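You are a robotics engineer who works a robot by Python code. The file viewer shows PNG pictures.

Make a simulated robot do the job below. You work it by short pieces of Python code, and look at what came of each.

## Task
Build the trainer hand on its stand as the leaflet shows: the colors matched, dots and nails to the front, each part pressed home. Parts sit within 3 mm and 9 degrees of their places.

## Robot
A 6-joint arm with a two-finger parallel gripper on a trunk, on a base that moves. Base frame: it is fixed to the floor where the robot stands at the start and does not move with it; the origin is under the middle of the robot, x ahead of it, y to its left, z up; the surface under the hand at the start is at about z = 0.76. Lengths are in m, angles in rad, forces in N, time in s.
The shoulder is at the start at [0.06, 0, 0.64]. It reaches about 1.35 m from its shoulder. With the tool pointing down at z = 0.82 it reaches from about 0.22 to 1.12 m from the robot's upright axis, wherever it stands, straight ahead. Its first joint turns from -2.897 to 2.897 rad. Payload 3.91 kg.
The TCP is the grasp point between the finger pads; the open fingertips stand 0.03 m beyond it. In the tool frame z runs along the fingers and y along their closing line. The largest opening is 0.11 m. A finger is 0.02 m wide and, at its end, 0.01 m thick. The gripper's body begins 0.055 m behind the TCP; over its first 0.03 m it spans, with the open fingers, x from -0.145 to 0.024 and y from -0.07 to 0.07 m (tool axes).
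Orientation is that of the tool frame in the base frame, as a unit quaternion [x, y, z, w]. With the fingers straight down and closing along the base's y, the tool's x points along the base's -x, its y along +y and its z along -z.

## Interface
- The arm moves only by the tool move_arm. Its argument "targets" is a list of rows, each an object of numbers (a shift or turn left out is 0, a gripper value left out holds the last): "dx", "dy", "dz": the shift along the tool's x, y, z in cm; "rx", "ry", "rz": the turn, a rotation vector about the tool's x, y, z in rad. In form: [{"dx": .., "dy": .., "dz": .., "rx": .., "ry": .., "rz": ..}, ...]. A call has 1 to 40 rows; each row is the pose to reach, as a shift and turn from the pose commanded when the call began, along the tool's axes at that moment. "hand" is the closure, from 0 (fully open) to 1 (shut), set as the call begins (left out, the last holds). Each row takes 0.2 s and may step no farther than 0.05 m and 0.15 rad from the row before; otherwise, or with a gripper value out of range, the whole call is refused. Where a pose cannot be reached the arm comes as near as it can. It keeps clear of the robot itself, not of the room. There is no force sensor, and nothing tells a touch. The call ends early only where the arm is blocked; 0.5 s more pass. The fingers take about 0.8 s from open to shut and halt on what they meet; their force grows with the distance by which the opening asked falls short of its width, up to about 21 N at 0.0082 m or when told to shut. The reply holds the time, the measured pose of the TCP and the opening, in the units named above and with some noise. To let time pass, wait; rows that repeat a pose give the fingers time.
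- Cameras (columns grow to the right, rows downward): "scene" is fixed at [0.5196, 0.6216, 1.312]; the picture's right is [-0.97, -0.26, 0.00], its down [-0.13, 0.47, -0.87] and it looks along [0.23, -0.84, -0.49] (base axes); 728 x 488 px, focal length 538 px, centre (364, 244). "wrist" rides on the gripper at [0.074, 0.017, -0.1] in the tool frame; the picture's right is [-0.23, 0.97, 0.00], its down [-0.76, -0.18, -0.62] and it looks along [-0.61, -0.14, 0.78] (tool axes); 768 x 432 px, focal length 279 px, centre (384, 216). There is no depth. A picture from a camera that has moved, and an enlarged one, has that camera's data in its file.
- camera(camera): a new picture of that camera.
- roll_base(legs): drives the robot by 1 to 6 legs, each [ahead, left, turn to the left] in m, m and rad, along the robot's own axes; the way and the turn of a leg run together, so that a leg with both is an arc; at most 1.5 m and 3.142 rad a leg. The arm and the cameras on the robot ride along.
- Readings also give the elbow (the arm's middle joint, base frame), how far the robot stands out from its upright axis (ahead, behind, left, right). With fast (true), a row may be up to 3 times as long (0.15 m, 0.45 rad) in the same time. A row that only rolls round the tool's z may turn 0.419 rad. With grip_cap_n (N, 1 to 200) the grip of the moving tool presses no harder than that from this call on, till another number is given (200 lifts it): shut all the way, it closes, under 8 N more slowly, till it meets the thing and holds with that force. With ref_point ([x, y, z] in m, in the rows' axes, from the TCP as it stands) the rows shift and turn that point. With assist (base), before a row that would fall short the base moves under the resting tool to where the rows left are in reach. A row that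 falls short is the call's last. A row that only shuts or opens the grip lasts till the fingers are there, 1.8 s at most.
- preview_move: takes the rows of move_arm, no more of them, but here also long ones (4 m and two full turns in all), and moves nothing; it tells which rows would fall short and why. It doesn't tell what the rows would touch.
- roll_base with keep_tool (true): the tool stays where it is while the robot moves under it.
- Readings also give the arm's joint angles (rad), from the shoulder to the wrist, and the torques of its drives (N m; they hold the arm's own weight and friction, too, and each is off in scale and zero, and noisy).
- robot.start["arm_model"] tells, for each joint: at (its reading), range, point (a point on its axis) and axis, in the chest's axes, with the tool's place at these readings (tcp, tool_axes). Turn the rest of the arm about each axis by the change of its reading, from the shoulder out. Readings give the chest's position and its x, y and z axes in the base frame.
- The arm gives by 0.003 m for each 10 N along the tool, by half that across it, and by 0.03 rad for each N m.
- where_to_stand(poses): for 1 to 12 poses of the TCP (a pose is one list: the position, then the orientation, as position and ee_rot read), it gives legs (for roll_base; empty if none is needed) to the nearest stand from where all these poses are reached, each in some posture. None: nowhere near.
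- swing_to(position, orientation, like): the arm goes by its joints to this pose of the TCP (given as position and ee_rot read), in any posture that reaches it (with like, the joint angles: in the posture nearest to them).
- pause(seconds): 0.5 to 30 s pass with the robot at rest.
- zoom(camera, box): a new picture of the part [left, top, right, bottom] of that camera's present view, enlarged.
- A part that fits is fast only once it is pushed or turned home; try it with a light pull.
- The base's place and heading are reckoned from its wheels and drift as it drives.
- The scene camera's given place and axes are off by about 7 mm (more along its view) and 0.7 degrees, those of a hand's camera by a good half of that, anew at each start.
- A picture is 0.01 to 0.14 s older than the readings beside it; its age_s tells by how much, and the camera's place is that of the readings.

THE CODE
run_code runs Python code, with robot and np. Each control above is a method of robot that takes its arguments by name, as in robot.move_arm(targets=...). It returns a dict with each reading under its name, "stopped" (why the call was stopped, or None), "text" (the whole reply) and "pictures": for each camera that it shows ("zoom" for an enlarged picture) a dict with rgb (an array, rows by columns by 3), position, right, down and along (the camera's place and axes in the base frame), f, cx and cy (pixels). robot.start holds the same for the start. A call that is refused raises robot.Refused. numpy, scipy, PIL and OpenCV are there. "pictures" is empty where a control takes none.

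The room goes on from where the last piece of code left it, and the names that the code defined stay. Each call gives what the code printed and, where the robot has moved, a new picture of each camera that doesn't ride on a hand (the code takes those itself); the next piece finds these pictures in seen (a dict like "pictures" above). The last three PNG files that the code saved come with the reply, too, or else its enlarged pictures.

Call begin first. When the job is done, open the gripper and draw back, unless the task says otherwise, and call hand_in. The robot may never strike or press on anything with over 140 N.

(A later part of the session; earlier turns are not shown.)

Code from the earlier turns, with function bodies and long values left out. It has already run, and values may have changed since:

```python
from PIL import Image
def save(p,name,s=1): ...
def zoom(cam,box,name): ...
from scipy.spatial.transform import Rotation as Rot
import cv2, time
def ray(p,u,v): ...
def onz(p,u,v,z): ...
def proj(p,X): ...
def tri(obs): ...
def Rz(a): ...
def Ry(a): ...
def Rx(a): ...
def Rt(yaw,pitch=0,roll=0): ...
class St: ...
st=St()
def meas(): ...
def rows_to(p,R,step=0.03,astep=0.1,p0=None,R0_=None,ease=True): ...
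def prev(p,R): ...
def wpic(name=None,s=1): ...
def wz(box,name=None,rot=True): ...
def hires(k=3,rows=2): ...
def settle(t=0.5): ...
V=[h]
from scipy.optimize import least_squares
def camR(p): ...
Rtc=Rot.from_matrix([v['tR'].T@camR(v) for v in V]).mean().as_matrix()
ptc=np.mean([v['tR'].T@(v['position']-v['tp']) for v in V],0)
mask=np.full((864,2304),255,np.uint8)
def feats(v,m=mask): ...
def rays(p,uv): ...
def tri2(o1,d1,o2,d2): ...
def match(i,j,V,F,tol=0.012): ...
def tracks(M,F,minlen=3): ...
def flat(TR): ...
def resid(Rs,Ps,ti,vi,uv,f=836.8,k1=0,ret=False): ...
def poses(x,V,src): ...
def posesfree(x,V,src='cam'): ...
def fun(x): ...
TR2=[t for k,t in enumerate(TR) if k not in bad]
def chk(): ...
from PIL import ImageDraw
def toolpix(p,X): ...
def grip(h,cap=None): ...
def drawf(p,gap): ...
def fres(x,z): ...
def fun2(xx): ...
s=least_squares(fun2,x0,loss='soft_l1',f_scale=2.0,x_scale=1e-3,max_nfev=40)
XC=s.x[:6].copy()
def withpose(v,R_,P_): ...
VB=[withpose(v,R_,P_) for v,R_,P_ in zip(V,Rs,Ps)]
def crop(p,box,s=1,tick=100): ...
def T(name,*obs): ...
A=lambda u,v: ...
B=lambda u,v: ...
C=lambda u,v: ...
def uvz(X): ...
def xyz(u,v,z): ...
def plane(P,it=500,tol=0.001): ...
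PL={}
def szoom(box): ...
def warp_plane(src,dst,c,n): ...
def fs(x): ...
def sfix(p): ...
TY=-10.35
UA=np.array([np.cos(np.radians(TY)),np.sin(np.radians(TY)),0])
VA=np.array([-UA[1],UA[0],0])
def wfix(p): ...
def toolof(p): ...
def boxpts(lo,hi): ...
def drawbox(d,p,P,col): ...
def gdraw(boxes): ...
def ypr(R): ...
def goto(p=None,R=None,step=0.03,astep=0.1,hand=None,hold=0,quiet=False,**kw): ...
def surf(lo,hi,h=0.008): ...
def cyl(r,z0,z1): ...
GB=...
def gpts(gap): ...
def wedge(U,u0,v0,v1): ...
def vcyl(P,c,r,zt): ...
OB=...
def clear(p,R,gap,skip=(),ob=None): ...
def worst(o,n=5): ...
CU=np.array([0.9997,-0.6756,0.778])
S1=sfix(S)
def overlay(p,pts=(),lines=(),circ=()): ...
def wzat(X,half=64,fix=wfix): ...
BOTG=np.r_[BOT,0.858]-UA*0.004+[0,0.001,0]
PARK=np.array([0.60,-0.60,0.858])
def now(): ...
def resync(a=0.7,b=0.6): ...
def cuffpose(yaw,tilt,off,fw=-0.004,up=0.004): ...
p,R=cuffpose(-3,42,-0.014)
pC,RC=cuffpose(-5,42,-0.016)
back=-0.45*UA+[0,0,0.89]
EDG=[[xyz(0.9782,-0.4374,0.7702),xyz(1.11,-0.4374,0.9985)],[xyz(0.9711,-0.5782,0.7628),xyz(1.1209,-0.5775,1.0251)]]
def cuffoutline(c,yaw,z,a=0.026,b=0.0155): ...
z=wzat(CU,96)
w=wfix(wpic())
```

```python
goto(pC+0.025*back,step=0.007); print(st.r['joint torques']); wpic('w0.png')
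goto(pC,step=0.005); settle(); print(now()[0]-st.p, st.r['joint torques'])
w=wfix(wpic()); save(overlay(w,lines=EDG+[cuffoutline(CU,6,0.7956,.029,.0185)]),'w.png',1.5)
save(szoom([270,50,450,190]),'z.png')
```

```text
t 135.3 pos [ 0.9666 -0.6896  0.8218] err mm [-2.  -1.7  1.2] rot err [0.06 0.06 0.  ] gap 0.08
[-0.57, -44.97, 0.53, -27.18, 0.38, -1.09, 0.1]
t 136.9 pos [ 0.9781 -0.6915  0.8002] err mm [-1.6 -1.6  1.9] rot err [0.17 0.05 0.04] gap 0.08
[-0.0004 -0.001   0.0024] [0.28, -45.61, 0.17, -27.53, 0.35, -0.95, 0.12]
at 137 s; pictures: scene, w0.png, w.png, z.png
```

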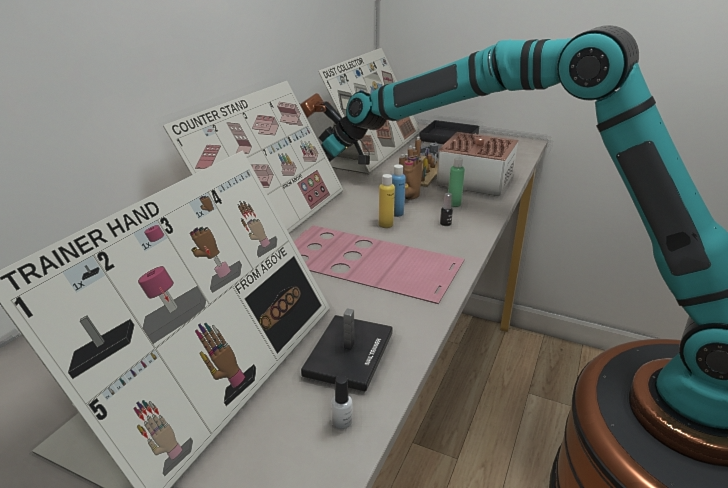

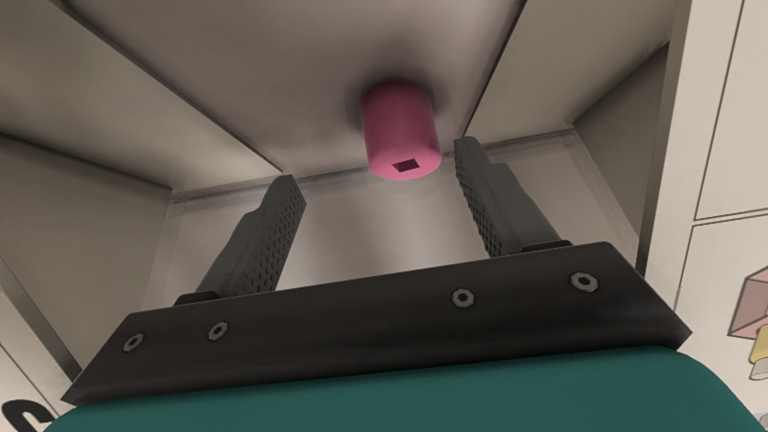

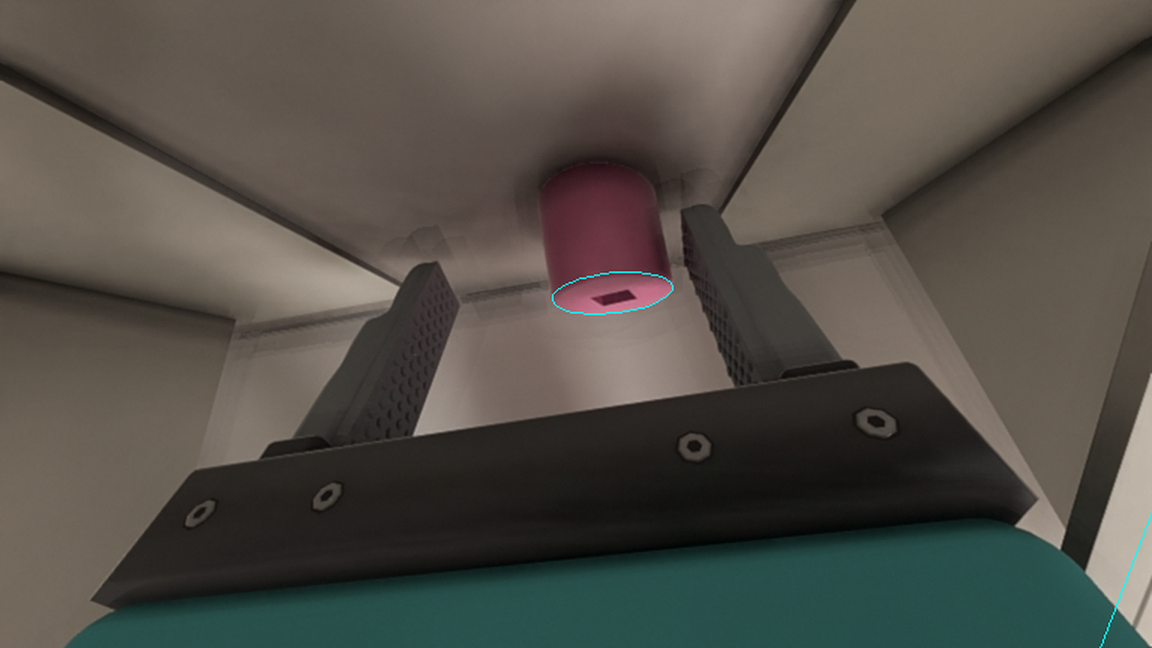

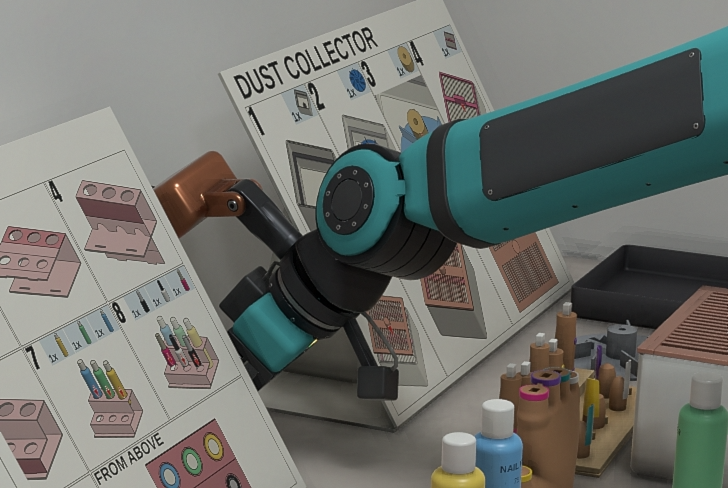

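```python
pC2=pC+UA*0.004+[0,0,-0.004]
goto(pC2,step=0.003)
for g in(0.07,0.06,0.05,0.043): grip(1-g/0.11,6)
grip(1,6); grip(1,18); wpic('w0.png')
goto(pC2+[0,0,0.008],step=0.004)
goto(pC2+0.06*back,step=0.008); wpic('w.png')
```

```text
t 138.1 pos [ 0.9826 -0.6913  0.7958] err mm [-1.  -0.7  1.5] rot err [ 0.11  0.16 -0.11] gap 0.08
gap 0.0709 None
gap 0.062 None
gap 0.0504 None
gap 0.0442 None
gap 0.0381 None
gap 0.0374 None
t 144.3 pos [ 0.982  -0.6917  0.8031] err mm [-1.6 -1.1  0.8] rot err [-0.    0.06 -0.15] gap 0.0374
t 146.1 pos [ 0.9564 -0.6872  0.8487] err mm [-0.6 -1.4  1. ] rot err [-0.11  0.07 -0.19] gap 0.0374
at 146 s; pictures: scene, w0.png, w.png
```

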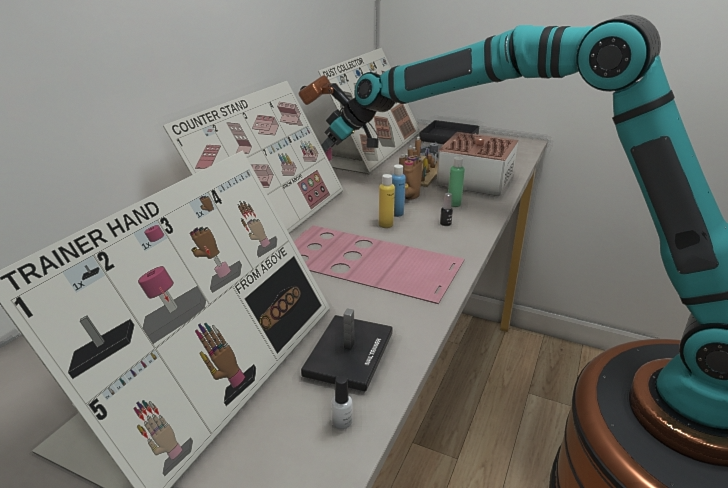

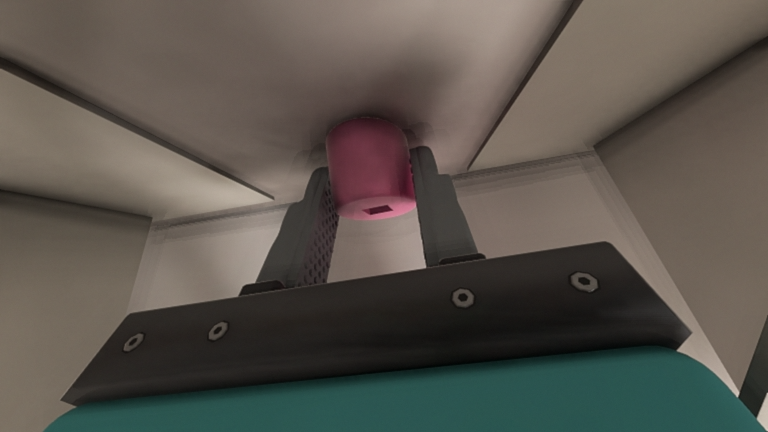

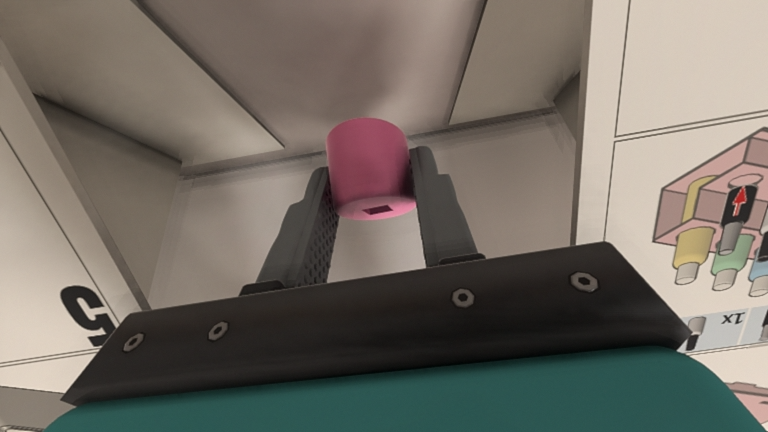

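```python
goto(pC2+0.20*back,step=0.015)
goto([0.84,-0.62,1.06],step=0.03)
pD=np.array([0.635,-0.135,pC2[2]])
prev(pD,RC)
goto([0.70,-0.20,1.04],step=0.035)
goto(pD+[0,0,0.10]); settle(); resync(); goto(pD+[0,0,0.03],step=0.02); print(st.r['text'])
wpic('w.png'); save(szoom([300,200,500,400]),'z.png')
```

```text
t 148.5 pos [ 0.8944 -0.6762  0.9727] err mm [-0.7 -1.7  0.4] rot err [-0.11  0.07 -0.19] gap 0.0374
t 149.8 pos [ 0.8401 -0.6195  1.0612] err mm [0.1 0.5 1.2] rot err [ 0.04  0.06 -0.25] gap 0.0374
every row is in reach
t 153.6 pos [ 0.7003 -0.2013  1.0403] err mm [ 0.3 -1.3  0.3] rot err [0.07 0.17 0.  ] gap 0.0374
t 155.3 pos [ 0.6357 -0.1324  0.8927] err mm [ 0.7  2.6 -1.6] rot err [-0.05 -0.04 -0.04] gap 0.0373
t 157.1 pos [ 0.6346 -0.1368  0.8237] err mm [-0.4 -1.8 -0.6] rot err [ 0.04 -0.08  0.01] gap 0.0373
clock: 157.1
position: [0.6346, -0.1368, 0.8237]
ee_rot: [0.041, 0.933, -0.015, 0.358]
finger_gap: 0.0373
joint angles: [-0.478, -0.028, 0.0, 2.166, -0.84, 0.501, 1.213]
joint torques: [-0.07, -20.02, 0.44, -25.83, -0.45, -0.52, 0.06]
elbow: [0.0629, -0.3499, 1.2342]
joints allow a turn about the tool's z of: [1.745, -4.189]
robot x, y, heading: [-0.0228, -0.3611, -0.008]
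stands out: [0.733, 0.305, 0.31, 0.305]
chest position: [0.0371, -0.3619, 0.6386]
chest axes: [[1.0, -0.0029, -0.0027], [0.0029, 1.0, -0.0009], [0.0027, 0.0009, 1.0]]
at 157 s; pictures: scene, w.png, z.png
```

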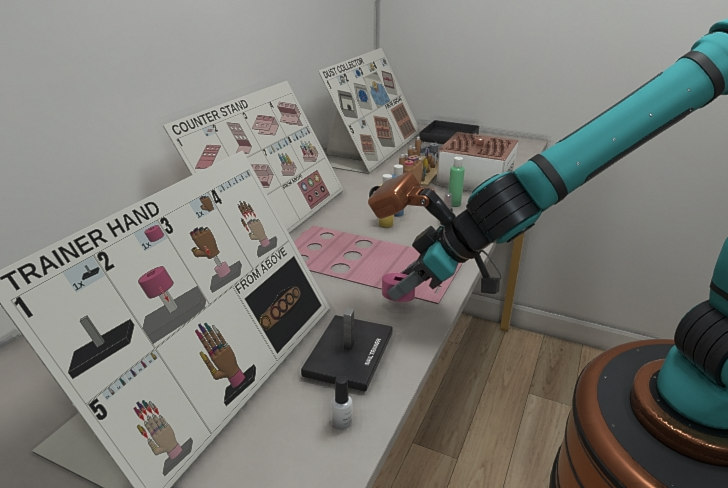

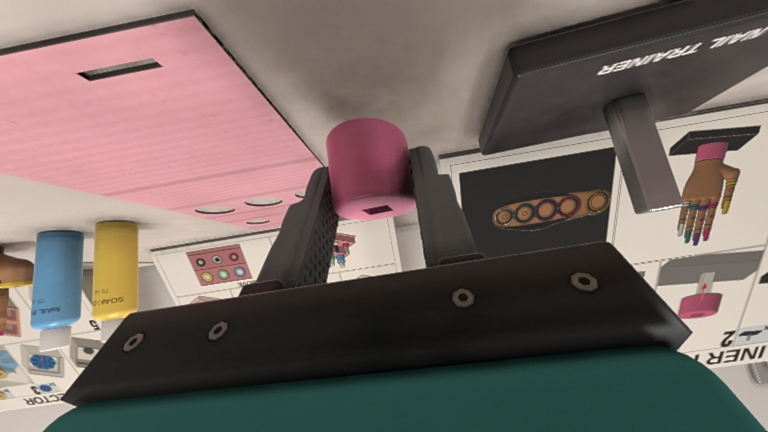

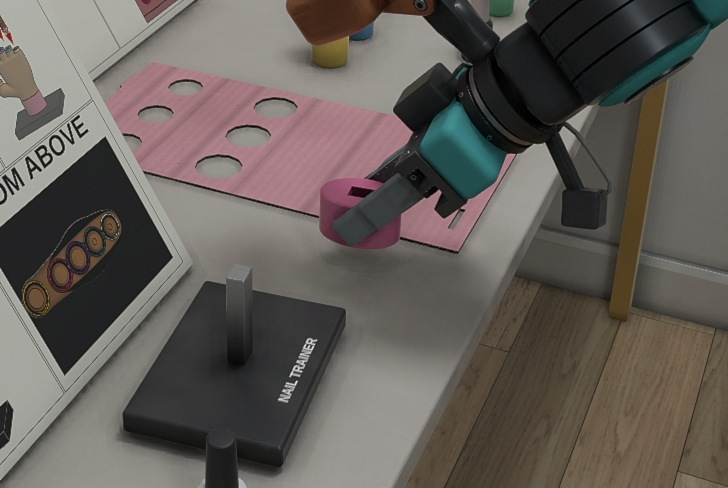

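```python
goto(pD+[0,0,0.0015],step=0.005); grip(1-0.058/0.11)
goto(pD+[-0.02,0,0.10],step=0.02)
goto([0.62,-0.20,1.02],Rt(-20))
goto([0.60,-0.50,1.02],Rt(-100),hand=1-0.06/0.11); settle(); resync()
PK=PARK+[0.002,0,-0.001]
goto(PK+[0,0,0.10]); settle()
z=wzat(np.r_[PK[:2],0.83],128); save(overlay(z,[np.r_[PK[:2],0.8752]],circ=[(np.r_[PK[:2],0.8752],.009),(np.r_[PK[:2],0.76],.016),(np.r_[PK[:2],0.85],.016)]),'z.png')
```

```text
t 158.6 pos [ 0.6338 -0.1374  0.7975] err mm [-1.2 -2.4  1.7] rot err [-0.07 -0.07 -0.03] gap 0.0373
gap 0.0576 None
t 160.8 pos [ 0.6138 -0.1378  0.897 ] err mm [-1.2 -2.8  2.7] rot err [-0.17 -0.07 -0.07] gap 0.0576
t 162.9 pos [ 0.6183 -0.2015  1.0225] err mm [-1.7 -1.5  2.5] rot err [-0.15 -0.21  0.08] gap 0.0576
t 166.2 pos [ 0.5985 -0.5015  1.0199] err mm [-1.5 -1.5 -0.1] rot err [-0.1  -0.24 -0.14] gap 0.0597
t 168.6 pos [ 0.6012 -0.6027  0.9589] err mm [-0.8 -2.7  1.9] rot err [ 0.02 -0.02 -0.05] gap 0.0597
at 169 s; pictures: scene, z.png
```

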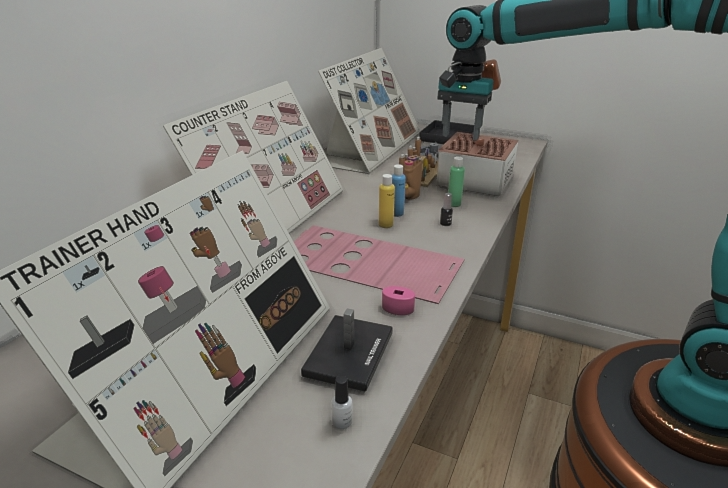

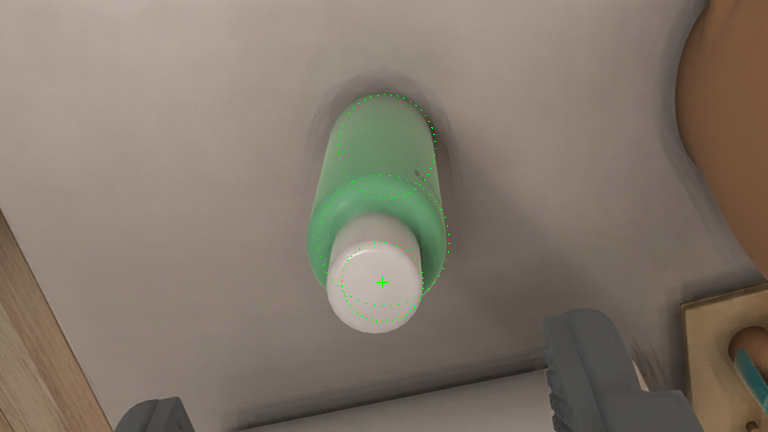

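```python
goto(PK+[-0.0005,0.001,0],step=0.02); settle(); h0=now()[0]; grip(1,12)
goto(PK+[0,0,0.15],step=0.02)
goto(BOTG+[0,0,0.15],step=0.025)
goto(BOTG+[0.001,0,0.02],step=0.02); settle(); h1=now()[0]; print(h0,h1)
goto(st.p+[0,0,h0[2]-h1[2]+0.0003],step=0.004); grip(1-0.06/0.11)
goto(st.p+[0,0,0.12],step=0.02)
goto([0.76,-0.55,1.04]); save(szoom([300,110,480,230]),'z.png')
```

```text
t 170.7 pos [ 0.6016 -0.6007  0.8584] err mm [ 0.1 -1.7  1.4] rot err [ 0.01 -0.18 -0.05] gap 0.0597
gap 0.0334 None
t 175.3 pos [ 0.6009 -0.6012  1.008 ] err mm [-1.1 -1.2  1. ] rot err [-0.13  0.16 -0.05] gap 0.0331
t 178.0 pos [ 0.8521 -0.6747  1.0084] err mm [-0.6 -0.1  0.4] rot err [-0.14 -0.01 -0.05] gap 0.0331
t 180.6 pos [ 0.8532 -0.6756  0.8792] err mm [-0.5 -1.   1.2] rot err [-0.13  0.16 -0.05] gap 0.0331
[ 0.6003 -0.5998  0.8578] [ 0.8521 -0.6747  0.8786]
t 182.6 pos [ 0.8543 -0.6755  0.8608] err mm [ 0.6 -0.9  3.3] rot err [-0.13  0.16 -0.05] gap 0.0331
gap 0.0603 None
t 184.8 pos [ 0.8537 -0.6775  0.9788] err mm [ 0.  -2.9  1.3] rot err [ 0.08 -0.27 -0.14] gap 0.0603
t 186.6 pos [ 0.7596 -0.5524  1.0414] err mm [-0.4 -2.4  1.4] rot err [ 0.08 -0.27 -0.14] gap 0.0603
at 187 s; pictures: scene, z.png
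```

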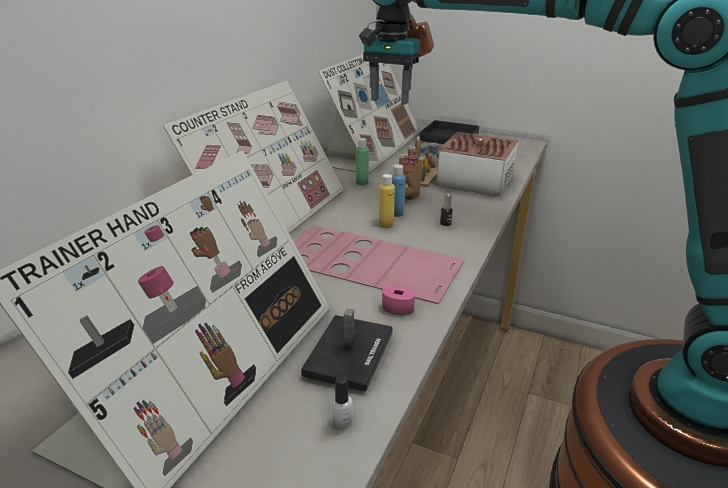

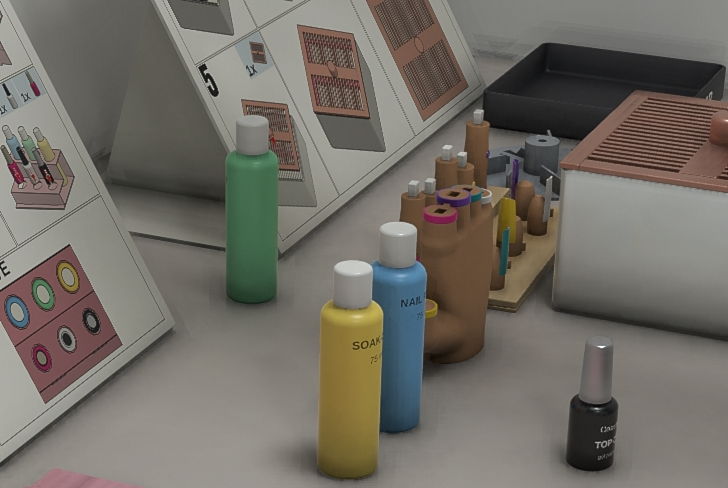

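```python
def view(k=3,rows=2):
    settle(); v=hires(k,rows); v['cp']=st.p.copy(); v['cR']=st.R.copy(); return v
goto([0.68,-0.2,1.02],Rt(-100),hand=0); settle(); resync()
N=[]
for p,R in [([0.69,-0.02,0.93],Rt(-100.35)),([0.66,-0.08,0.92],Rt(-60)),([0.68,-0.03,0.95],Rt(-10.35)),([0.65,0.03,0.96],Rt(-10.35)),([0.68,-0.0,0.94],Rt(40)),([0.70,-0.0,0.93],Rt(79.65))]:
    p=np.array(p); o=clear(p,R,0.11,ob=dict(TH=lambda P,U:wedge(U,0.762,0.015,0.43))); print(worst(o,2))
    assert min(o.values())>0.015
    goto(p,R); N.append(view())
save(np.vstack([np.hstack([cv2.resize(N[i+j]['rgb'],(768,288),interpolation=cv2.INTER_AREA) for j in (0,1)]) for i in range(0,6,2)]),'m.png')
```

```text
t 189.9 pos [ 0.6808 -0.1995  1.0219] err mm [0.8 0.5 1.9] rot err [ 0.07 -0.09 -0.14] gap 0.11
[('fing-TH', 82), ('body-TH', 132)]
t 192.3 pos [ 0.6883 -0.0206  0.9303] err mm [-1.7 -0.6  0.3] rot err [-0.25 -0.06  0.21] gap 0.11
[('cop-TH', 98), ('fing-TH', 101)]
t 194.8 pos [ 0.6618 -0.0803  0.9188] err mm [ 1.8 -0.3 -1.2] rot err [ 0.04 -0.16 -0.  ] gap 0.11
[('cop-TH', 69), ('arm-TH', 145)]
t 197.6 pos [ 0.6803 -0.0304  0.9509] err mm [ 0.3 -0.4  0.9] rot err [-0.34  0.03  0.37] gap 0.11
[('cop-TH', 109), ('fing-TH', 186)]
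t 199.2 pos [0.6508 0.0307 0.9581] err mm [ 0.8  0.7 -1.9] rot err [-0.34  0.03  0.02] gap 0.11
[('cop-TH', 85), ('fing-TH', 106)]
t 201.9 pos [ 0.6803 -0.0013  0.9405] err mm [ 0.3 -1.3  0.5] rot err [ 0.03  0.25 -0.23] gap 0.11
[('fing-TH', 76), ('body-TH', 127)]
t 204.3 pos [0.701  0.0009 0.9299] err mm [ 1.   0.9 -0.1] rot err [-0.31  0.19  0.37] gap 0.11
at 205 s; pictures: scene, m.png
```

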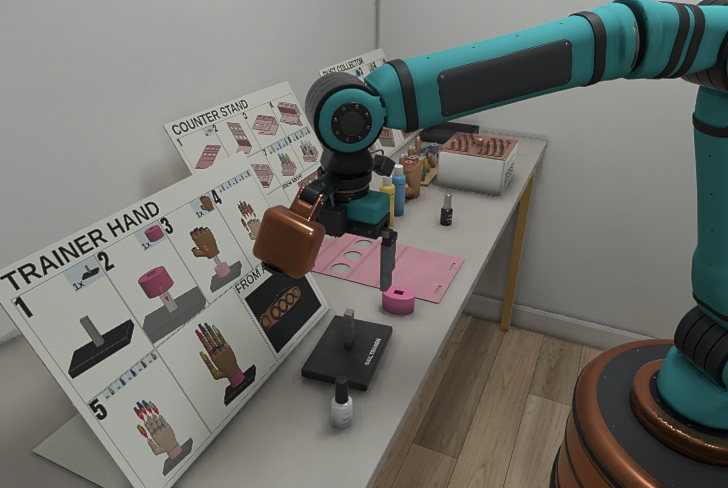

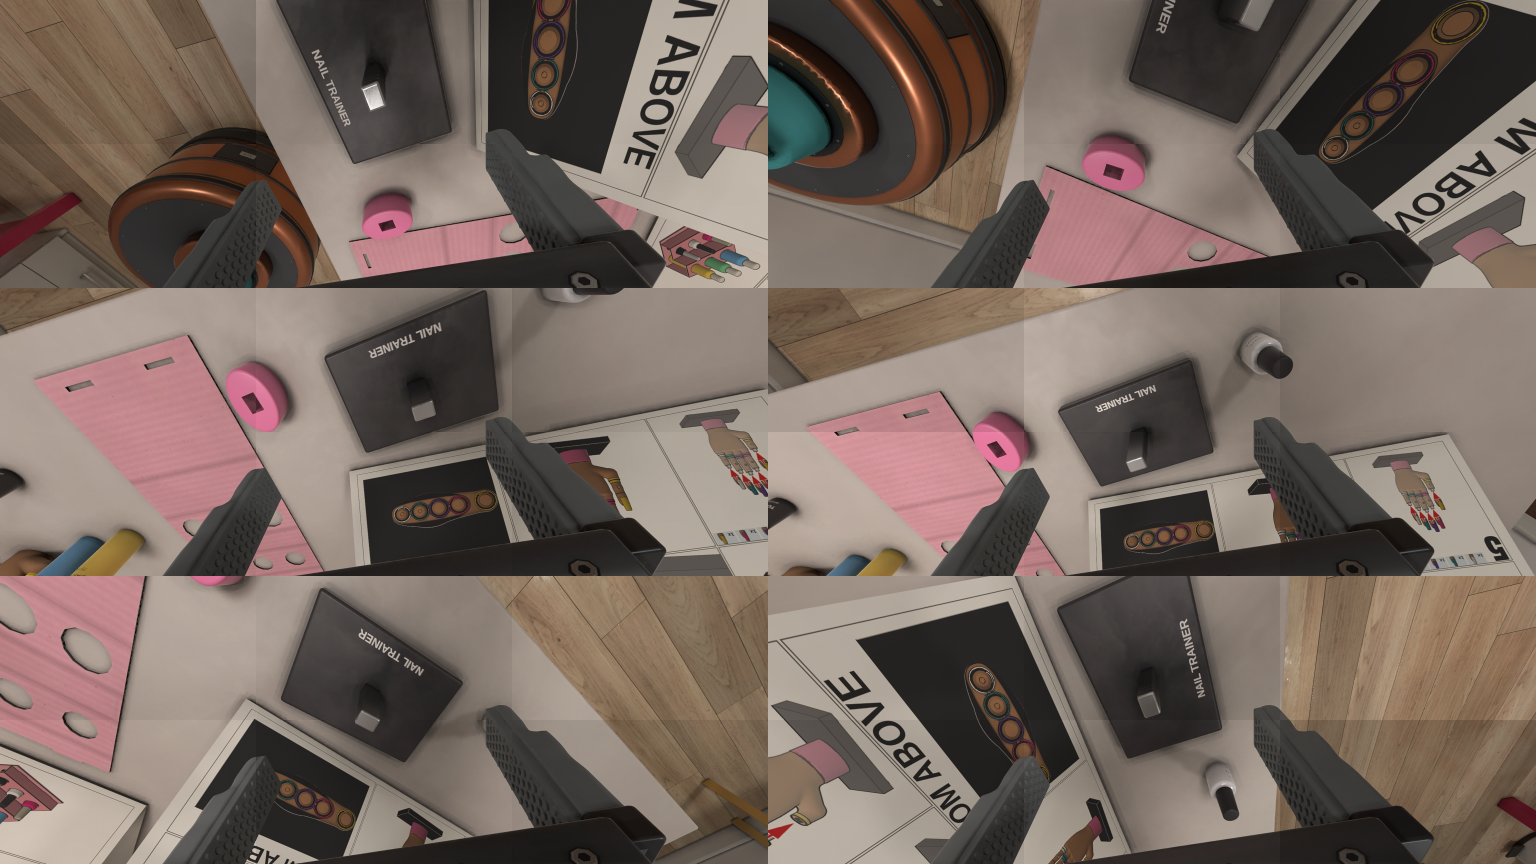

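```python
RES=0.0003
class Pl:
    def __init__(s,c,n,v0,v1,h0,h1,e2=None):
        s.n=n; s.e1=VA-n*(VA@n); s.e1/=np.linalg.norm(s.e1); s.e2=np.cross(s.e1,n)
        if s.e2@UA<0: s.e2=-s.e2
        o=c+s.e1*(v0-c@VA); key=np.array([0,0,1.]) if abs(n[2])<.9 else UA
        s.o=o+s.e2*(h0-o@key)/(s.e2@key); s.w=int((v1-v0)/RES); s.h=int((h1-h0)/(s.e2@key)/RES)
    def X(s,uv): uv=np.atleast_2d(uv); return s.o+uv[:,:1]*RES*s.e1+uv[:,1:]*RES*s.e2
    def rect(s,p,m=None):
        K=np.array([[p['f'],0,p['cx']-.5],[0,p['f'],p['cy']-.5],[0,0,1]])
        H=K@camR(p).T@np.stack([s.e1*RES,s.e2*RES,s.o-p['position']],1)
        g=cv2.cvtColor(p['rgb'],cv2.COLOR_RGB2GRAY); fl=cv2.WARP_INVERSE_MAP
        im=cv2.warpPerspective(g,H,(s.w,s.h),flags=cv2.INTER_CUBIC|fl)
        mm=np.full(g.shape,255,np.uint8) if m is None else m
        return im,cv2.warpPerspective(mm,H,(s.w,s.h),flags=cv2.INTER_NEAREST|fl)
PLS=dict(TH=Pl(*PL['TH'][:2],0.02,0.42,0.77,1.02),CS=Pl(*PL['CS'][:2],-0.436,-0.04,0.77,1.02),DC=Pl(*PL['DC'][:2],-0.97,-0.58,0.77,1.02))
HW=20
def ncc(patch,im,mk,u,v,sr=14):
    a=HW+sr
    if u-a<0 or v-a<0 or u+a+1>im.shape[1] or v+a+1>im.shape[0] or mk[v-a:v+a+1,u-a:u+a+1].min()==0: return None
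    c=cv2.matchTemplate(im[v-a:v+a+1,u-a:u+a+1],patch,cv2.TM_CCOEFF_NORMED); j,i=np.unravel_index(c.argmax(),c.shape)
    if c[j,i]<0.88 or min(i,j)<1 or max(i,j)>2*sr-1: return None
    q=c[j-1:j+2,i-1:i+2].astype(float); g=np.array([q[1,2]-q[1,0],q[2,1]-q[0,1]])/2
    hxy=(q[2,2]+q[0,0]-q[0,2]-q[2,0])/4; Hs=np.array([[q[1,2]+q[1,0]-2*q[1,1],hxy],[hxy,q[2,1]+q[0,1]-2*q[1,1]]])
    ev=np.linalg.eigvalsh(Hs)
    if ev[1]>-0.002 or ev[1]/ev[0]<0.12: return None
    d=-np.linalg.solve(Hs,g)
    if np.abs(d).max()>1: return None
    return np.array([u+i-sr+d[0],v+j-sr+d[1]])
def blur(im): return cv2.GaussianBlur(im,(0,0),1.2)
ALL=V+N; ALLF=VB+[wfix(v) for v in N]
LM=[]   # plane, (u,v), patch, observations
for nm,refs in dict(TH=[19,14,17,12],CS=[0,10],DC=[7,0]).items():
    pl=PLS[nm]; RC_=[pl.rect(v,mask) for v in ALLF]; RC_=[(blur(a),b) for a,b in RC_]; free=np.full((pl.h,pl.w),255,np.uint8)
    for k in refs:
        im,mk=RC_[k]; mk2=cv2.erode(mk,np.ones((2*HW+5,)*2,np.uint8),borderValue=0)&free
        pts=cv2.goodFeaturesToTrack(im,150,0.03,28,mask=mk2,blockSize=15)
        if pts is None: continue
        for u,v in pts[:,0].astype(int):
            patch=im[v-HW:v+HW+1,u-HW:u+HW+1].copy(); ob=[]
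            for j,(im2,mk_) in enumerate(RC_):
                X=pl.X([u,v])[0]; dv=np.array(ALLF[j]['position'])-X
                if dv@pl.n<0.35*np.linalg.norm(dv) or np.linalg.norm(dv)>0.55 or dv@ALLF[j]['along']>0: continue
                q=ncc(patch,im2,mk_,u,v)
                if q is not None: ob.append((j,tuple(proj(ALLF[j],pl.X(q)[0]))))
            if len(ob)>=3: LM.append(dict(pl=nm,uv=(u,v),patch=patch,ob=ob)); cv2.circle(free,(int(u),int(v)),24,0,-1)
    print(nm,len(LM))
TRA=[l['ob'] for l in LM]+TR2
ti,vi,uv=flat(TRA); print(np.bincount(vi))
def fun3(xx):
    x=xx[:-4]; Rs,Ps=posesfree(x,ALL); y=x[8:].reshape(-1,6)
    Rc=Rtc@Rot.from_rotvec(x[:3]).as_matrix(); pc=ptc+x[3:6]
    tcp=Ps-(Rs@Rc.T)@pc
    return np.r_[resid(Rs,Ps,ti,vi,uv).ravel()/0.3,(y/[.001,.001,.001,.0008,.0008,.0008]).ravel(),((tcp-[v['tp'] for v in ALL])/.001).ravel(),fres(x,xx[-4:]),x[6:8]*1e4]
x0=np.r_[s.x[:-4],np.zeros(6*len(N)),s.x[-4:]]
s3=least_squares(fun3,x0,loss='soft_l1',f_scale=1.5,x_scale=1e-3,max_nfev=25)
Rs,Ps=posesfree(s3.x[:-4],ALL); e,XM=resid(Rs,Ps,ti,vi,uv,ret=True)
print(s3.x[:6],XC,np.median(np.abs(e)),[round(float(np.median(np.abs(e[vi==j]))),2) for j in range(len(ALL))])
print(np.round(s3.x[8:-4].reshape(-1,6)[-8:]*1e3,1))
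```

```text
TH 62
CS 141
DC 242
[489 282 120  93 336 301 206 291 266 451 298 236 151 121  20  19  27  31  14  35]
[ 0.0006  0.0037 -0.0011 -0.0045  0.0024  0.0047] [ 0.0006  0.0035 -0.0012 -0.0047  0.0022  0.0057] 0.07786826779635207 [0.08, 0.11, 0.16, 0.19, 0.08, 0.08, 0.12, 0.08, 0.08, 0.06, 0.08, 0.09, 0.05, 0.06, 0.09, 0.04, 0.03, 0.02, 0.04, 0.07]
[[-0.5  0.4 -0.3 -0.1  0.9 -0.3]
 [ 0.5 -0.6  0.2 -0.7  0.3  0.2]
 [-0.4 -0.2  0.4  1.8 -2.3 -0.1]
 [ 1.1 -0.2 -0.6  0.1 -0.6  0. ]
 [-0.2 -0.2  0.1  0.1 -0.5  1.3]
 [-0.2  0.1 -0.8 -0.3 -0.  -0.7]
 [ 0.7  0.2 -0.3 -2.2 -0.7 -0.2]
 [ 0.   0.9  0.5 -1.9 -0.9  0.9]]
at 205 s; pictures: none, as the robot has not moved
```

```python
XC=s3.x[:6].copy(); Rtc1=Rtc@Rot.from_rotvec(XC[:3]).as_matrix(); ptc1=ptc+XC[3:6]
AB=[withpose(v,R_,P_) for v,R_,P_ in zip(ALL,Rs,Ps)]; NB=AB[14:]
for l,X in zip(LM,XM): l['X']=X
def ortho(p,c,half=0.015,px=360,yaw=TY,grid=0.005,shapes=()):
    # top view at height c[2]; up = away from the front, left = +v
    res=2*half/px; a=Rz(yaw)[:,0]; b=Rz(yaw)[:,1]; c=np.asarray(c,float)
    K=np.array([[p['f'],0,p['cx']-.5],[0,p['f'],p['cy']-.5],[0,0,1]])
    H=K@camR(p).T@np.stack([-b*res,-a*res,c+(a+b)*(half-res/2)-p['position']],1)
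    im=Image.fromarray(cv2.warpPerspective(p['rgb'],H,(px,px),flags=cv2.INTER_CUBIC|cv2.WARP_INVERSE_MAP)); d=ImageDraw.Draw(im)
    if grid:
        n=int(half/grid+1e-6)
        for i in range(-n,n+1):
            for j in range(-n,n+1):
                x,y=px/2+i*grid/res,px/2+j*grid/res; k=4 if i==j==0 else 1
                d.line([(x-k,y),(x+k,y)],fill=(0,255,0)); d.line([(x,y-k),(x,y+k)],fill=(0,255,0))
    for L in shapes: d.line([(px/2-(np.array(X)-c)@b/res-.5,px/2-(np.array(X)-c)@a/res-.5) for X in L],fill=(0,255,255))
    return np.array(im)
def sheet(ims,n=4):
    ims=list(ims)
    while len(ims)%n: ims.append(np.zeros_like(ims[0]))
    return np.vstack([np.hstack(ims[i:i+n]) for i in range(0,len(ims),n)])
POST=T('post',(NB[0],373.5*3,97*3),(NB[2],423.5*3,(411-288)*3),(NB[3],(1136-768)*3,(465-288)*3),(NB[4],368*3,(721-576)*3),(NB[5],(1149-768)*3,(704-576)*3))
CUF=T('cuff',(NB[0],387*3,225*3),(NB[1],(1114-768)*3,173*3),(NB[2],252.5*3,(403-288)*3),(NB[3],(996-768)*3,(450-288)*3))
SP=sfix(szoom([290,280,420,400]))
save(sheet([ortho(v,POST) for v in [NB[0],NB[2],NB[3],NB[4],NB[5],AB[12],AB[13],SP]]+[ortho(v,CUF) for v in NB[:4]]),'m.png')
```

```text
post [0.6971 0.0005 0.8435] [[0.4, 1.0], [-0.2, 0.3], [0.5, -1.8], [-2.6, -0.0], [0.8, 2.4]]
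cuff [ 0.6491 -0.1392  0.7953] [[1.2, 2.3], [-1.2, -1.3], [0.2, 1.4], [2.1, -1.5]]
at 205 s; pictures: m.png
```

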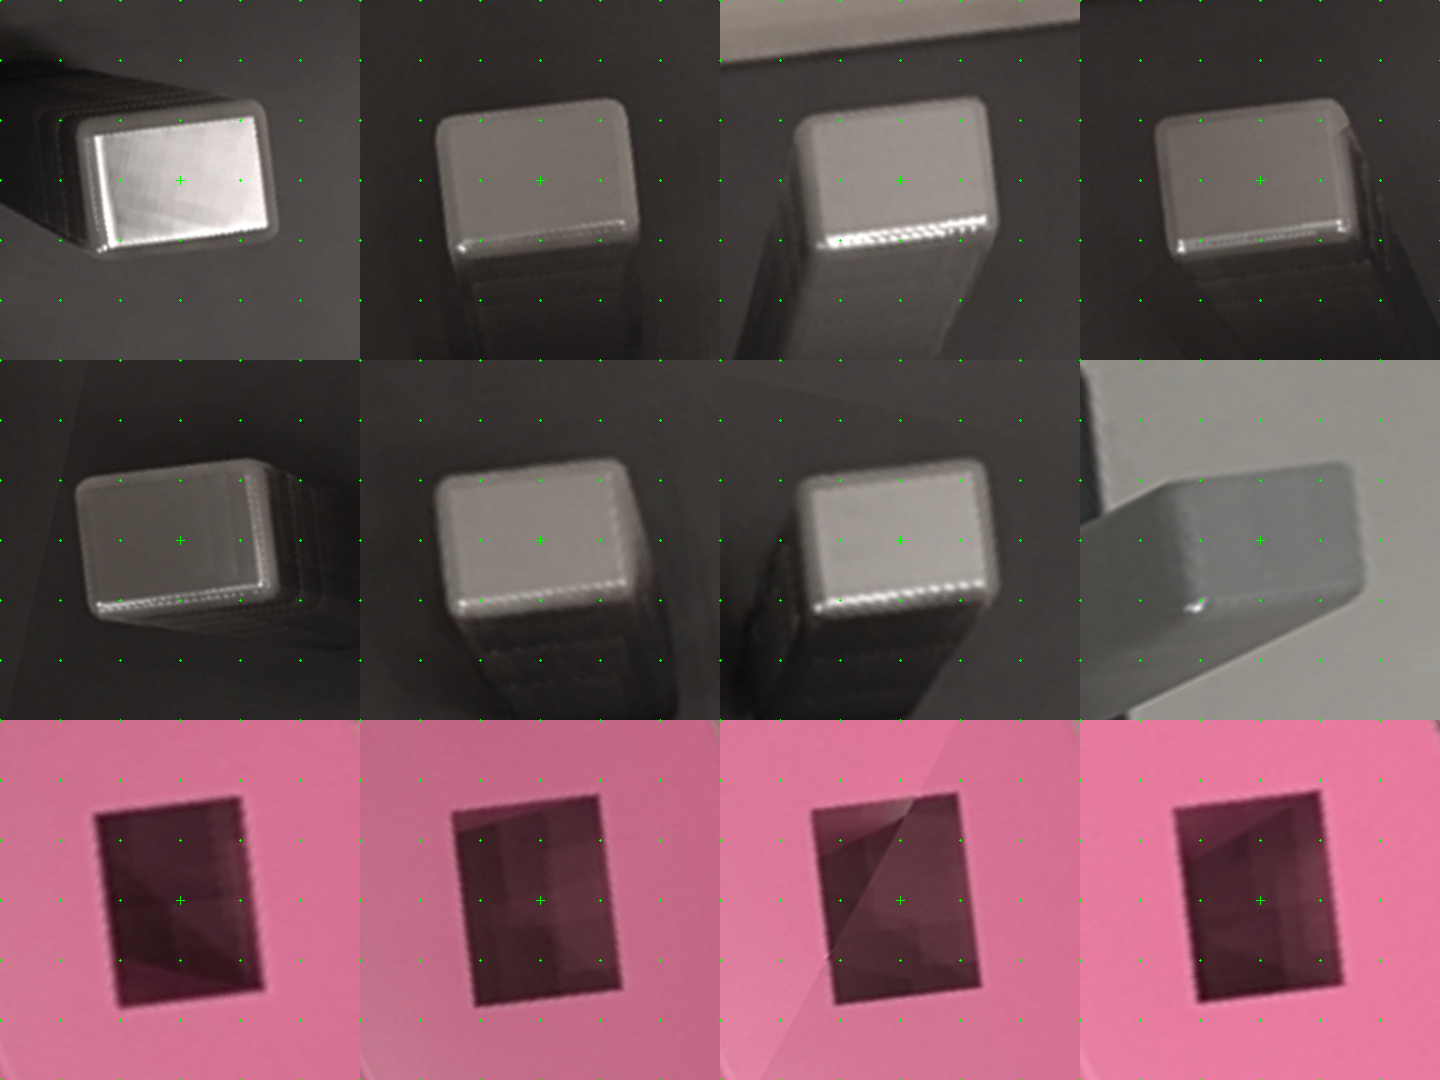

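```python
ext=dict(TH=(0.02,0.42,0.765,1.02),CS=(-0.436,-0.04,0.77,1.02),DC=(-0.97,-0.58,0.765,1.02))
PL2={}
for nm in ext:
    P=np.array([l['X'] for l in LM if l['pl']==nm]); c_,n_,pts=plane(P,tol=0.0003); print(nm,len(P),len(pts),uvz(n_),np.std((pts-c_)@n_)); PL2[nm]=Pl(c_,n_,*ext[nm])
LM2={nm:[] for nm in PL2}
HW=16
def addlm(nm,v,m=mask,maxd=0.5):
    pl=PL2[nm]; im,mk=pl.rect(v,m); im=blur(im); mk2=cv2.erode(mk,np.ones((2*HW+7,)*2,np.uint8),borderValue=0)
    for l in LM2[nm]: cv2.circle(mk2,tuple(int(a) for a in l['uv']),20,0,-1)
    pts=cv2.goodFeaturesToTrack(im,400,0.01,22,mask=mk2,blockSize=15)
    if pts is None: return
    for u,w in pts[:,0].astype(int):
        X=pl.X([u,w])[0]; dv=v['position']-X; patch=im[w-HW:w+HW+1,u-HW:u+HW+1].copy()
        if dv@pl.n>0.45*np.linalg.norm(dv) and np.linalg.norm(dv)<maxd and patch.std()>6 and ncc(patch,im,mk,u,w,2) is not None: LM2[nm].append(dict(uv=(u,w),patch=patch,X=X))
for nm,refs in dict(TH=[19,14,17,12,13,11],CS=[0,9,10],DC=[7,8,0]).items():
    for k in refs: addlm(nm,AB[k])
    print(nm,len(LM2[nm]))
def locfit(p,planes=('TH','CS','DC'),sr=14,verbose=True,prior=None):
    prior=prior or p; Xs=[];qs=[];cn={}
    for nm in planes:
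        pl=PL2[nm]; im,mk=pl.rect(p); im=blur(im); cn[nm]=0
        for l in LM2[nm]:
            dv=p['position']-l['X']; D=np.linalg.norm(dv)
            if dv@pl.n<0.25*D or D>0.7 or dv@p['along']>-0.3*D: continue
            q=ncc(l['patch'],im,mk,*l['uv'],sr)
            if q is not None: Xs.append(l['X']); qs.append(proj(p,pl.X(q)[0])); cn[nm]+=1
    if len(Xs)<6: print('loc failed',cn); return p
    Xs=np.array(Xs);qs=np.array(qs); R_=camR(prior); P_=np.array(prior['position'])
    mk_=lambda x:withpose(p,Rot.from_rotvec(x[:3]).as_matrix()@R_,P_+x[3:])
    f=lambda x:np.r_[(proj(mk_(x),Xs)-qs).ravel()/0.35,x[:3]/0.0007,x[3:]/0.0015]
    x=np.zeros(6)
    for loss,fs_ in(('soft_l1',3),('cauchy',1.5)): so=least_squares(f,x,loss=loss,f_scale=fs_,x_scale=1e-3); x=so.x
    if verbose: print('loc',cn,'res px %.2f'%(np.median(np.abs(so.fun[:-6]))*.35),'drot mrad',np.round(x[:3]*1e3,1),'dpos mm',np.round(x[3:]*1e3,2))
    return mk_(x)
def loc(planes=('TH','CS','DC'),verbose=True):
    v=wfix(view()); q=locfit(v,planes,verbose=False); q=locfit(q,planes,sr=5,verbose=verbose,prior=v); q['T']=toolof(q); return q
for k in range(14,20):
    q=locfit(wfix(ALL[k])); print('   vs BA',np.round(1e3*(q['position']-AB[k]['position']),2))
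PY=TY+6.7
POST=POST+0.00025*VA+0.0002*UA; CUF=CUF+0.0002*VA
def rect(c,a,b,yaw): return [np.array(c)+Rz(yaw)@[x*a/2,y*b/2,0] for x,y in((1,1),(1,-1),(-1,-1),(-1,1),(1,1))]
SC0=np.r_[POST[:2],0.774]
save(sheet([ortho(v,SC0,0.08,500,PY,0.01) for v in [NB[0],NB[2],NB[4],NB[5],AB[13],SP]],3),'m.png')
```

```text
TH 62 62 [-0.8663 -0.0009  0.4996] 4.387856203760387e-05
CS 79 79 [-0.8659 -0.0005  0.5002] 2.7325921324837074e-05
DC 101 97 [-0.8658 -0.0008  0.5003] 4.8938355553913e-05
TH 238
CS 153
DC 252
loc {'TH': 46, 'CS': 0, 'DC': 0} res px 0.09 drot mrad [-0.6 -0.3  0.2] dpos mm [ 1.86 -2.28 -0.19]
   vs BA [ 0.04  0.02 -0.08]
loc {'TH': 43, 'CS': 0, 'DC': 0} res px 0.06 drot mrad [ 1.3 -0.2 -0.5] dpos mm [ 0.09 -0.62  0.01]
   vs BA [ 0.03 -0.06 -0.03]
loc {'TH': 62, 'CS': 0, 'DC': 0} res px 0.05 drot mrad [-0.3 -0.2  0.1] dpos mm [ 0.04 -0.5   1.29]
   vs BA [-0.01  0.02  0.01]
loc {'TH': 63, 'CS': 0, 'DC': 0} res px 0.02 drot mrad [-0.1 -0.  -0.7] dpos mm [-0.3  -0.08 -0.77]
   vs BA [ 0.   -0.08 -0.05]
loc {'TH': 38, 'CS': 0, 'DC': 0} res px 0.05 drot mrad [ 1.2 -0.  -0.2] dpos mm [-2.2  -0.78 -0.27]
   vs BA [-0.03 -0.12 -0.09]
loc {'TH': 72, 'CS': 0, 'DC': 0} res px 0.07 drot mrad [-0.1  0.6  0.4] dpos mm [-1.97 -0.81  0.86]
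   vs BA [-0.08  0.04 -0.03]
at 205 s; pictures: m.png
```

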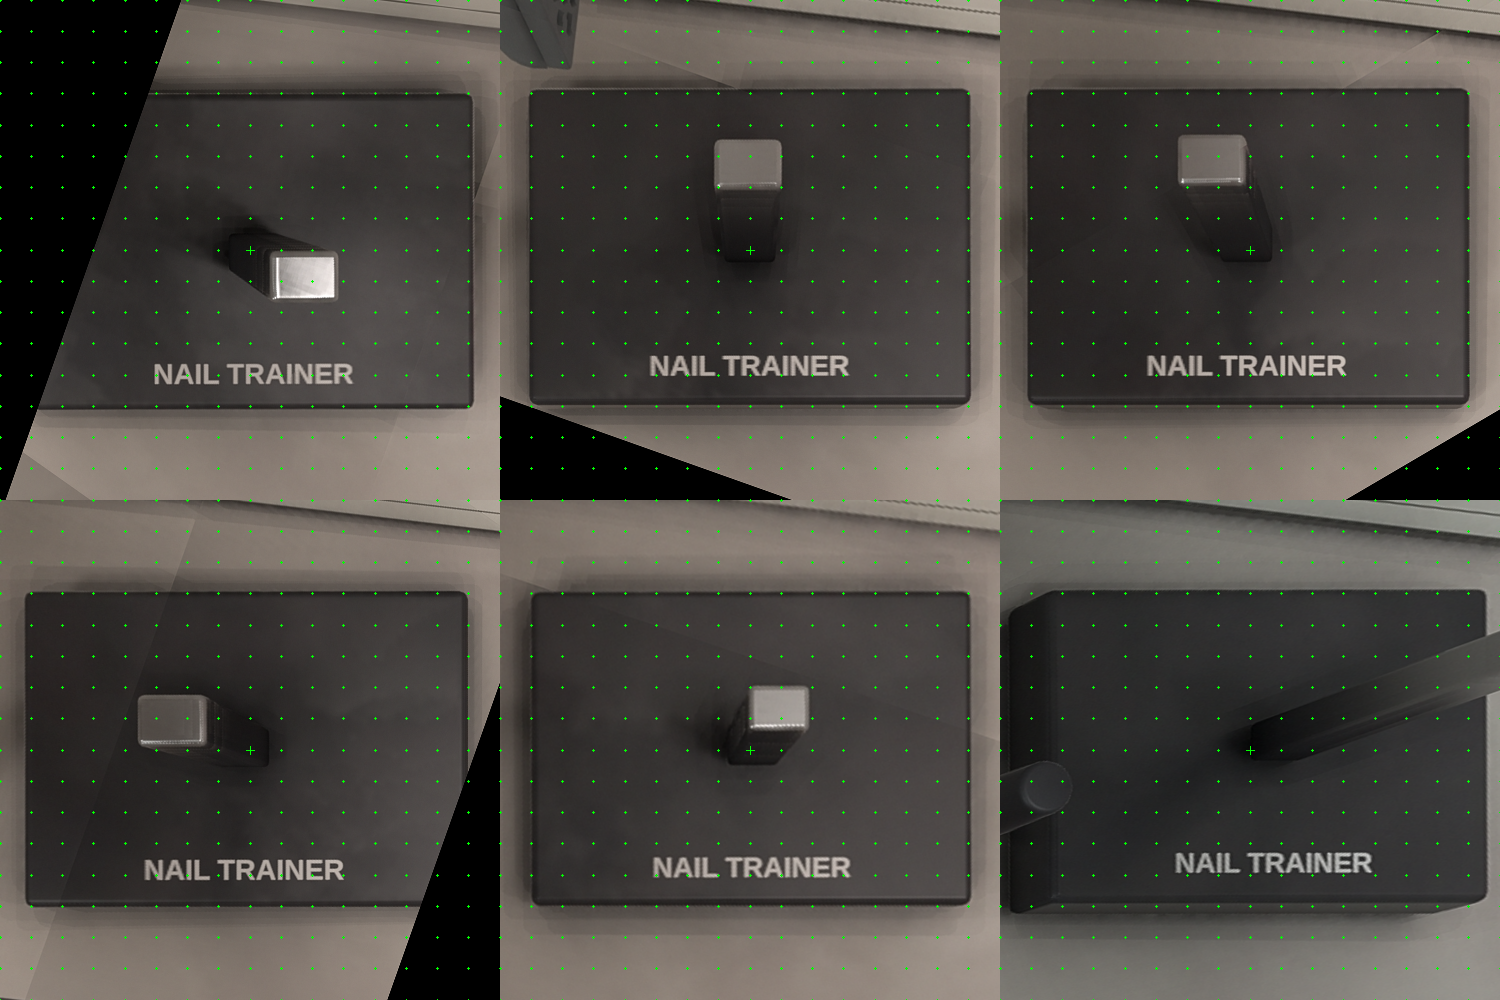

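```python
def servo(p,R,n=4,tol=0.00025,atol=0.2,planes=('TH','CS','DC'),step=0.02,verbose=True):
    p=np.array(p,float); goto(p,R,step=step,quiet=True)
    for i in range(n):
        q=loc(planes,verbose=(i==0 and verbose)); st.p,st.R=q['T']; st.q=q
        e=st.p-p; re=np.degrees(Rot.from_matrix(st.R@R.T).as_rotvec())
        if verbose: print('  servo err mm',np.round(e*1e3,2),'deg',np.round(re,2))
        if (np.abs(e[:2]).max()<tol and abs(e[2])<3*tol and np.abs(re).max()<atol) or i==n-1: break
        goto(p,R,quiet=True)
    return q
goto([0.66,-0.06,0.95],Rt(0))
RG=Rt(TY+7.2); pG=np.r_[CUF[:2],0.799]
THOB=dict(TH=lambda P,U:wedge(U,0.762,0.015,0.43))
print(worst(clear(pG,RG,0.06,ob=THOB),2))
goto(pG+[0,0,0.07],RG,hand=1-0.055/0.11)
q=servo(pG+[0,0,0.05],RG,n=5)
save(overlay(q,lines=[rect(CUF,.0163,.0123,TY+7.2)]),'w.png',0.6)
```

```text
t 208.0 pos [ 0.6596 -0.0601  0.9495] err mm [-0.4 -0.1 -0.5] rot err [-0.11  0.    0.11] gap 0.11
[('cop-TH', 6), ('arm-TH', 77)]
t 210.2 pos [ 0.6493 -0.1398  0.8693] err mm [ 0.2 -0.8  0.3] rot err [-0.34  0.12 -0.06] gap 0.0602
loc {'TH': 7, 'CS': 0, 'DC': 0} res px 0.09 drot mrad [-0.1 -0.1  0.1] dpos mm [ 0.11 -0.05  0.27]
  servo err mm [ 1.88 -2.05  1.21] deg [-0.32  0.21  0.  ]
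  servo err mm [-0.42  0.07 -0.1 ] deg [ 0.18 -0.08  0.02]
  servo err mm [-0.41  0.05 -0.07] deg [ 0.18 -0.09  0.02]
  servo err mm [-0.6   0.96 -0.74] deg [-0.3  -0.18 -0.02]
  servo err mm [ 0.85  0.49 -0.33] deg [ 0.16 -0.02  0.02]
at 216 s; pictures: scene, w.png
```

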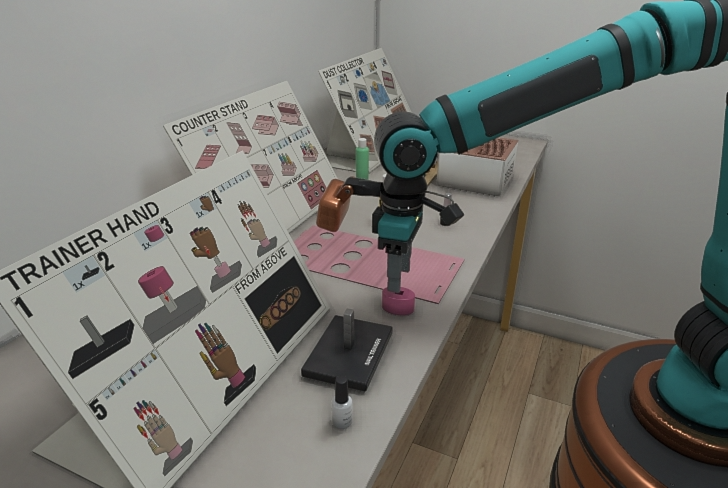

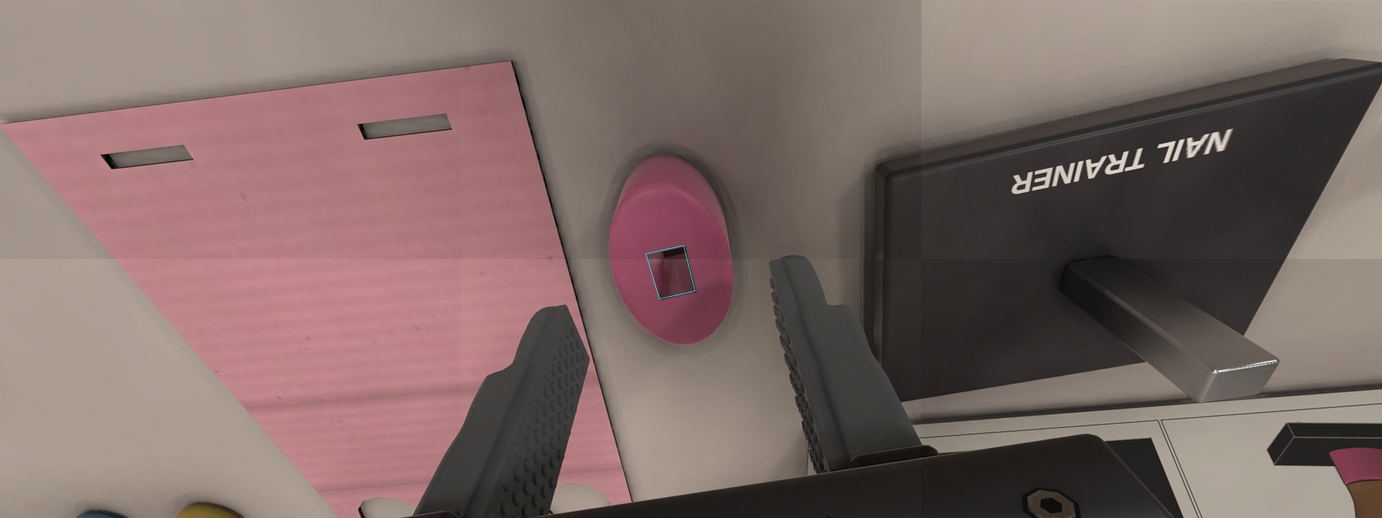

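```python
pl=PL2['TH']
def onpl(p,u,v,pl):
    o,d=ray(p,u,v); return o+d*((pl.o-o)@pl.n)/(d@pl.n)
print(uvz(onpl(NB[2],351*3,(470-288)*3,pl)),uvz(onpl(NB[3],(1089-768)*3,(499-288)*3,pl)),uvz(onpl(S1,330,307,pl)),uvz(onpl(S1,244,152,pl)),uvz(pl.o))
THOB=dict(TH=lambda P,U:wedge(U,0.763,0.0145,0.43))
for dz in(0,0.005,0.01): print(worst(clear(pG+[0,0,dz],RG,0.06,ob=THOB),2))
P=GB['cop']@RG.T+pG; print(uvz(P).min(0),uvz(P).max(0))
```

```text
[0.7664 0.0375 0.7664] [0.766  0.0365 0.7658] [0.7676 0.034  0.7685] [0.9151 0.0344 1.0243] [0.7656 0.02   0.765 ]
[('cop-TH', 7), ('arm-TH', 78)]
[('cop-TH', 9), ('arm-TH', 81)]
[('cop-TH', 12), ('arm-TH', 83)]
[ 0.7471 -0.0544  0.854 ] [0.8162 0.0441 0.934 ]
at 216 s; pictures: none, as the robot has not moved
```

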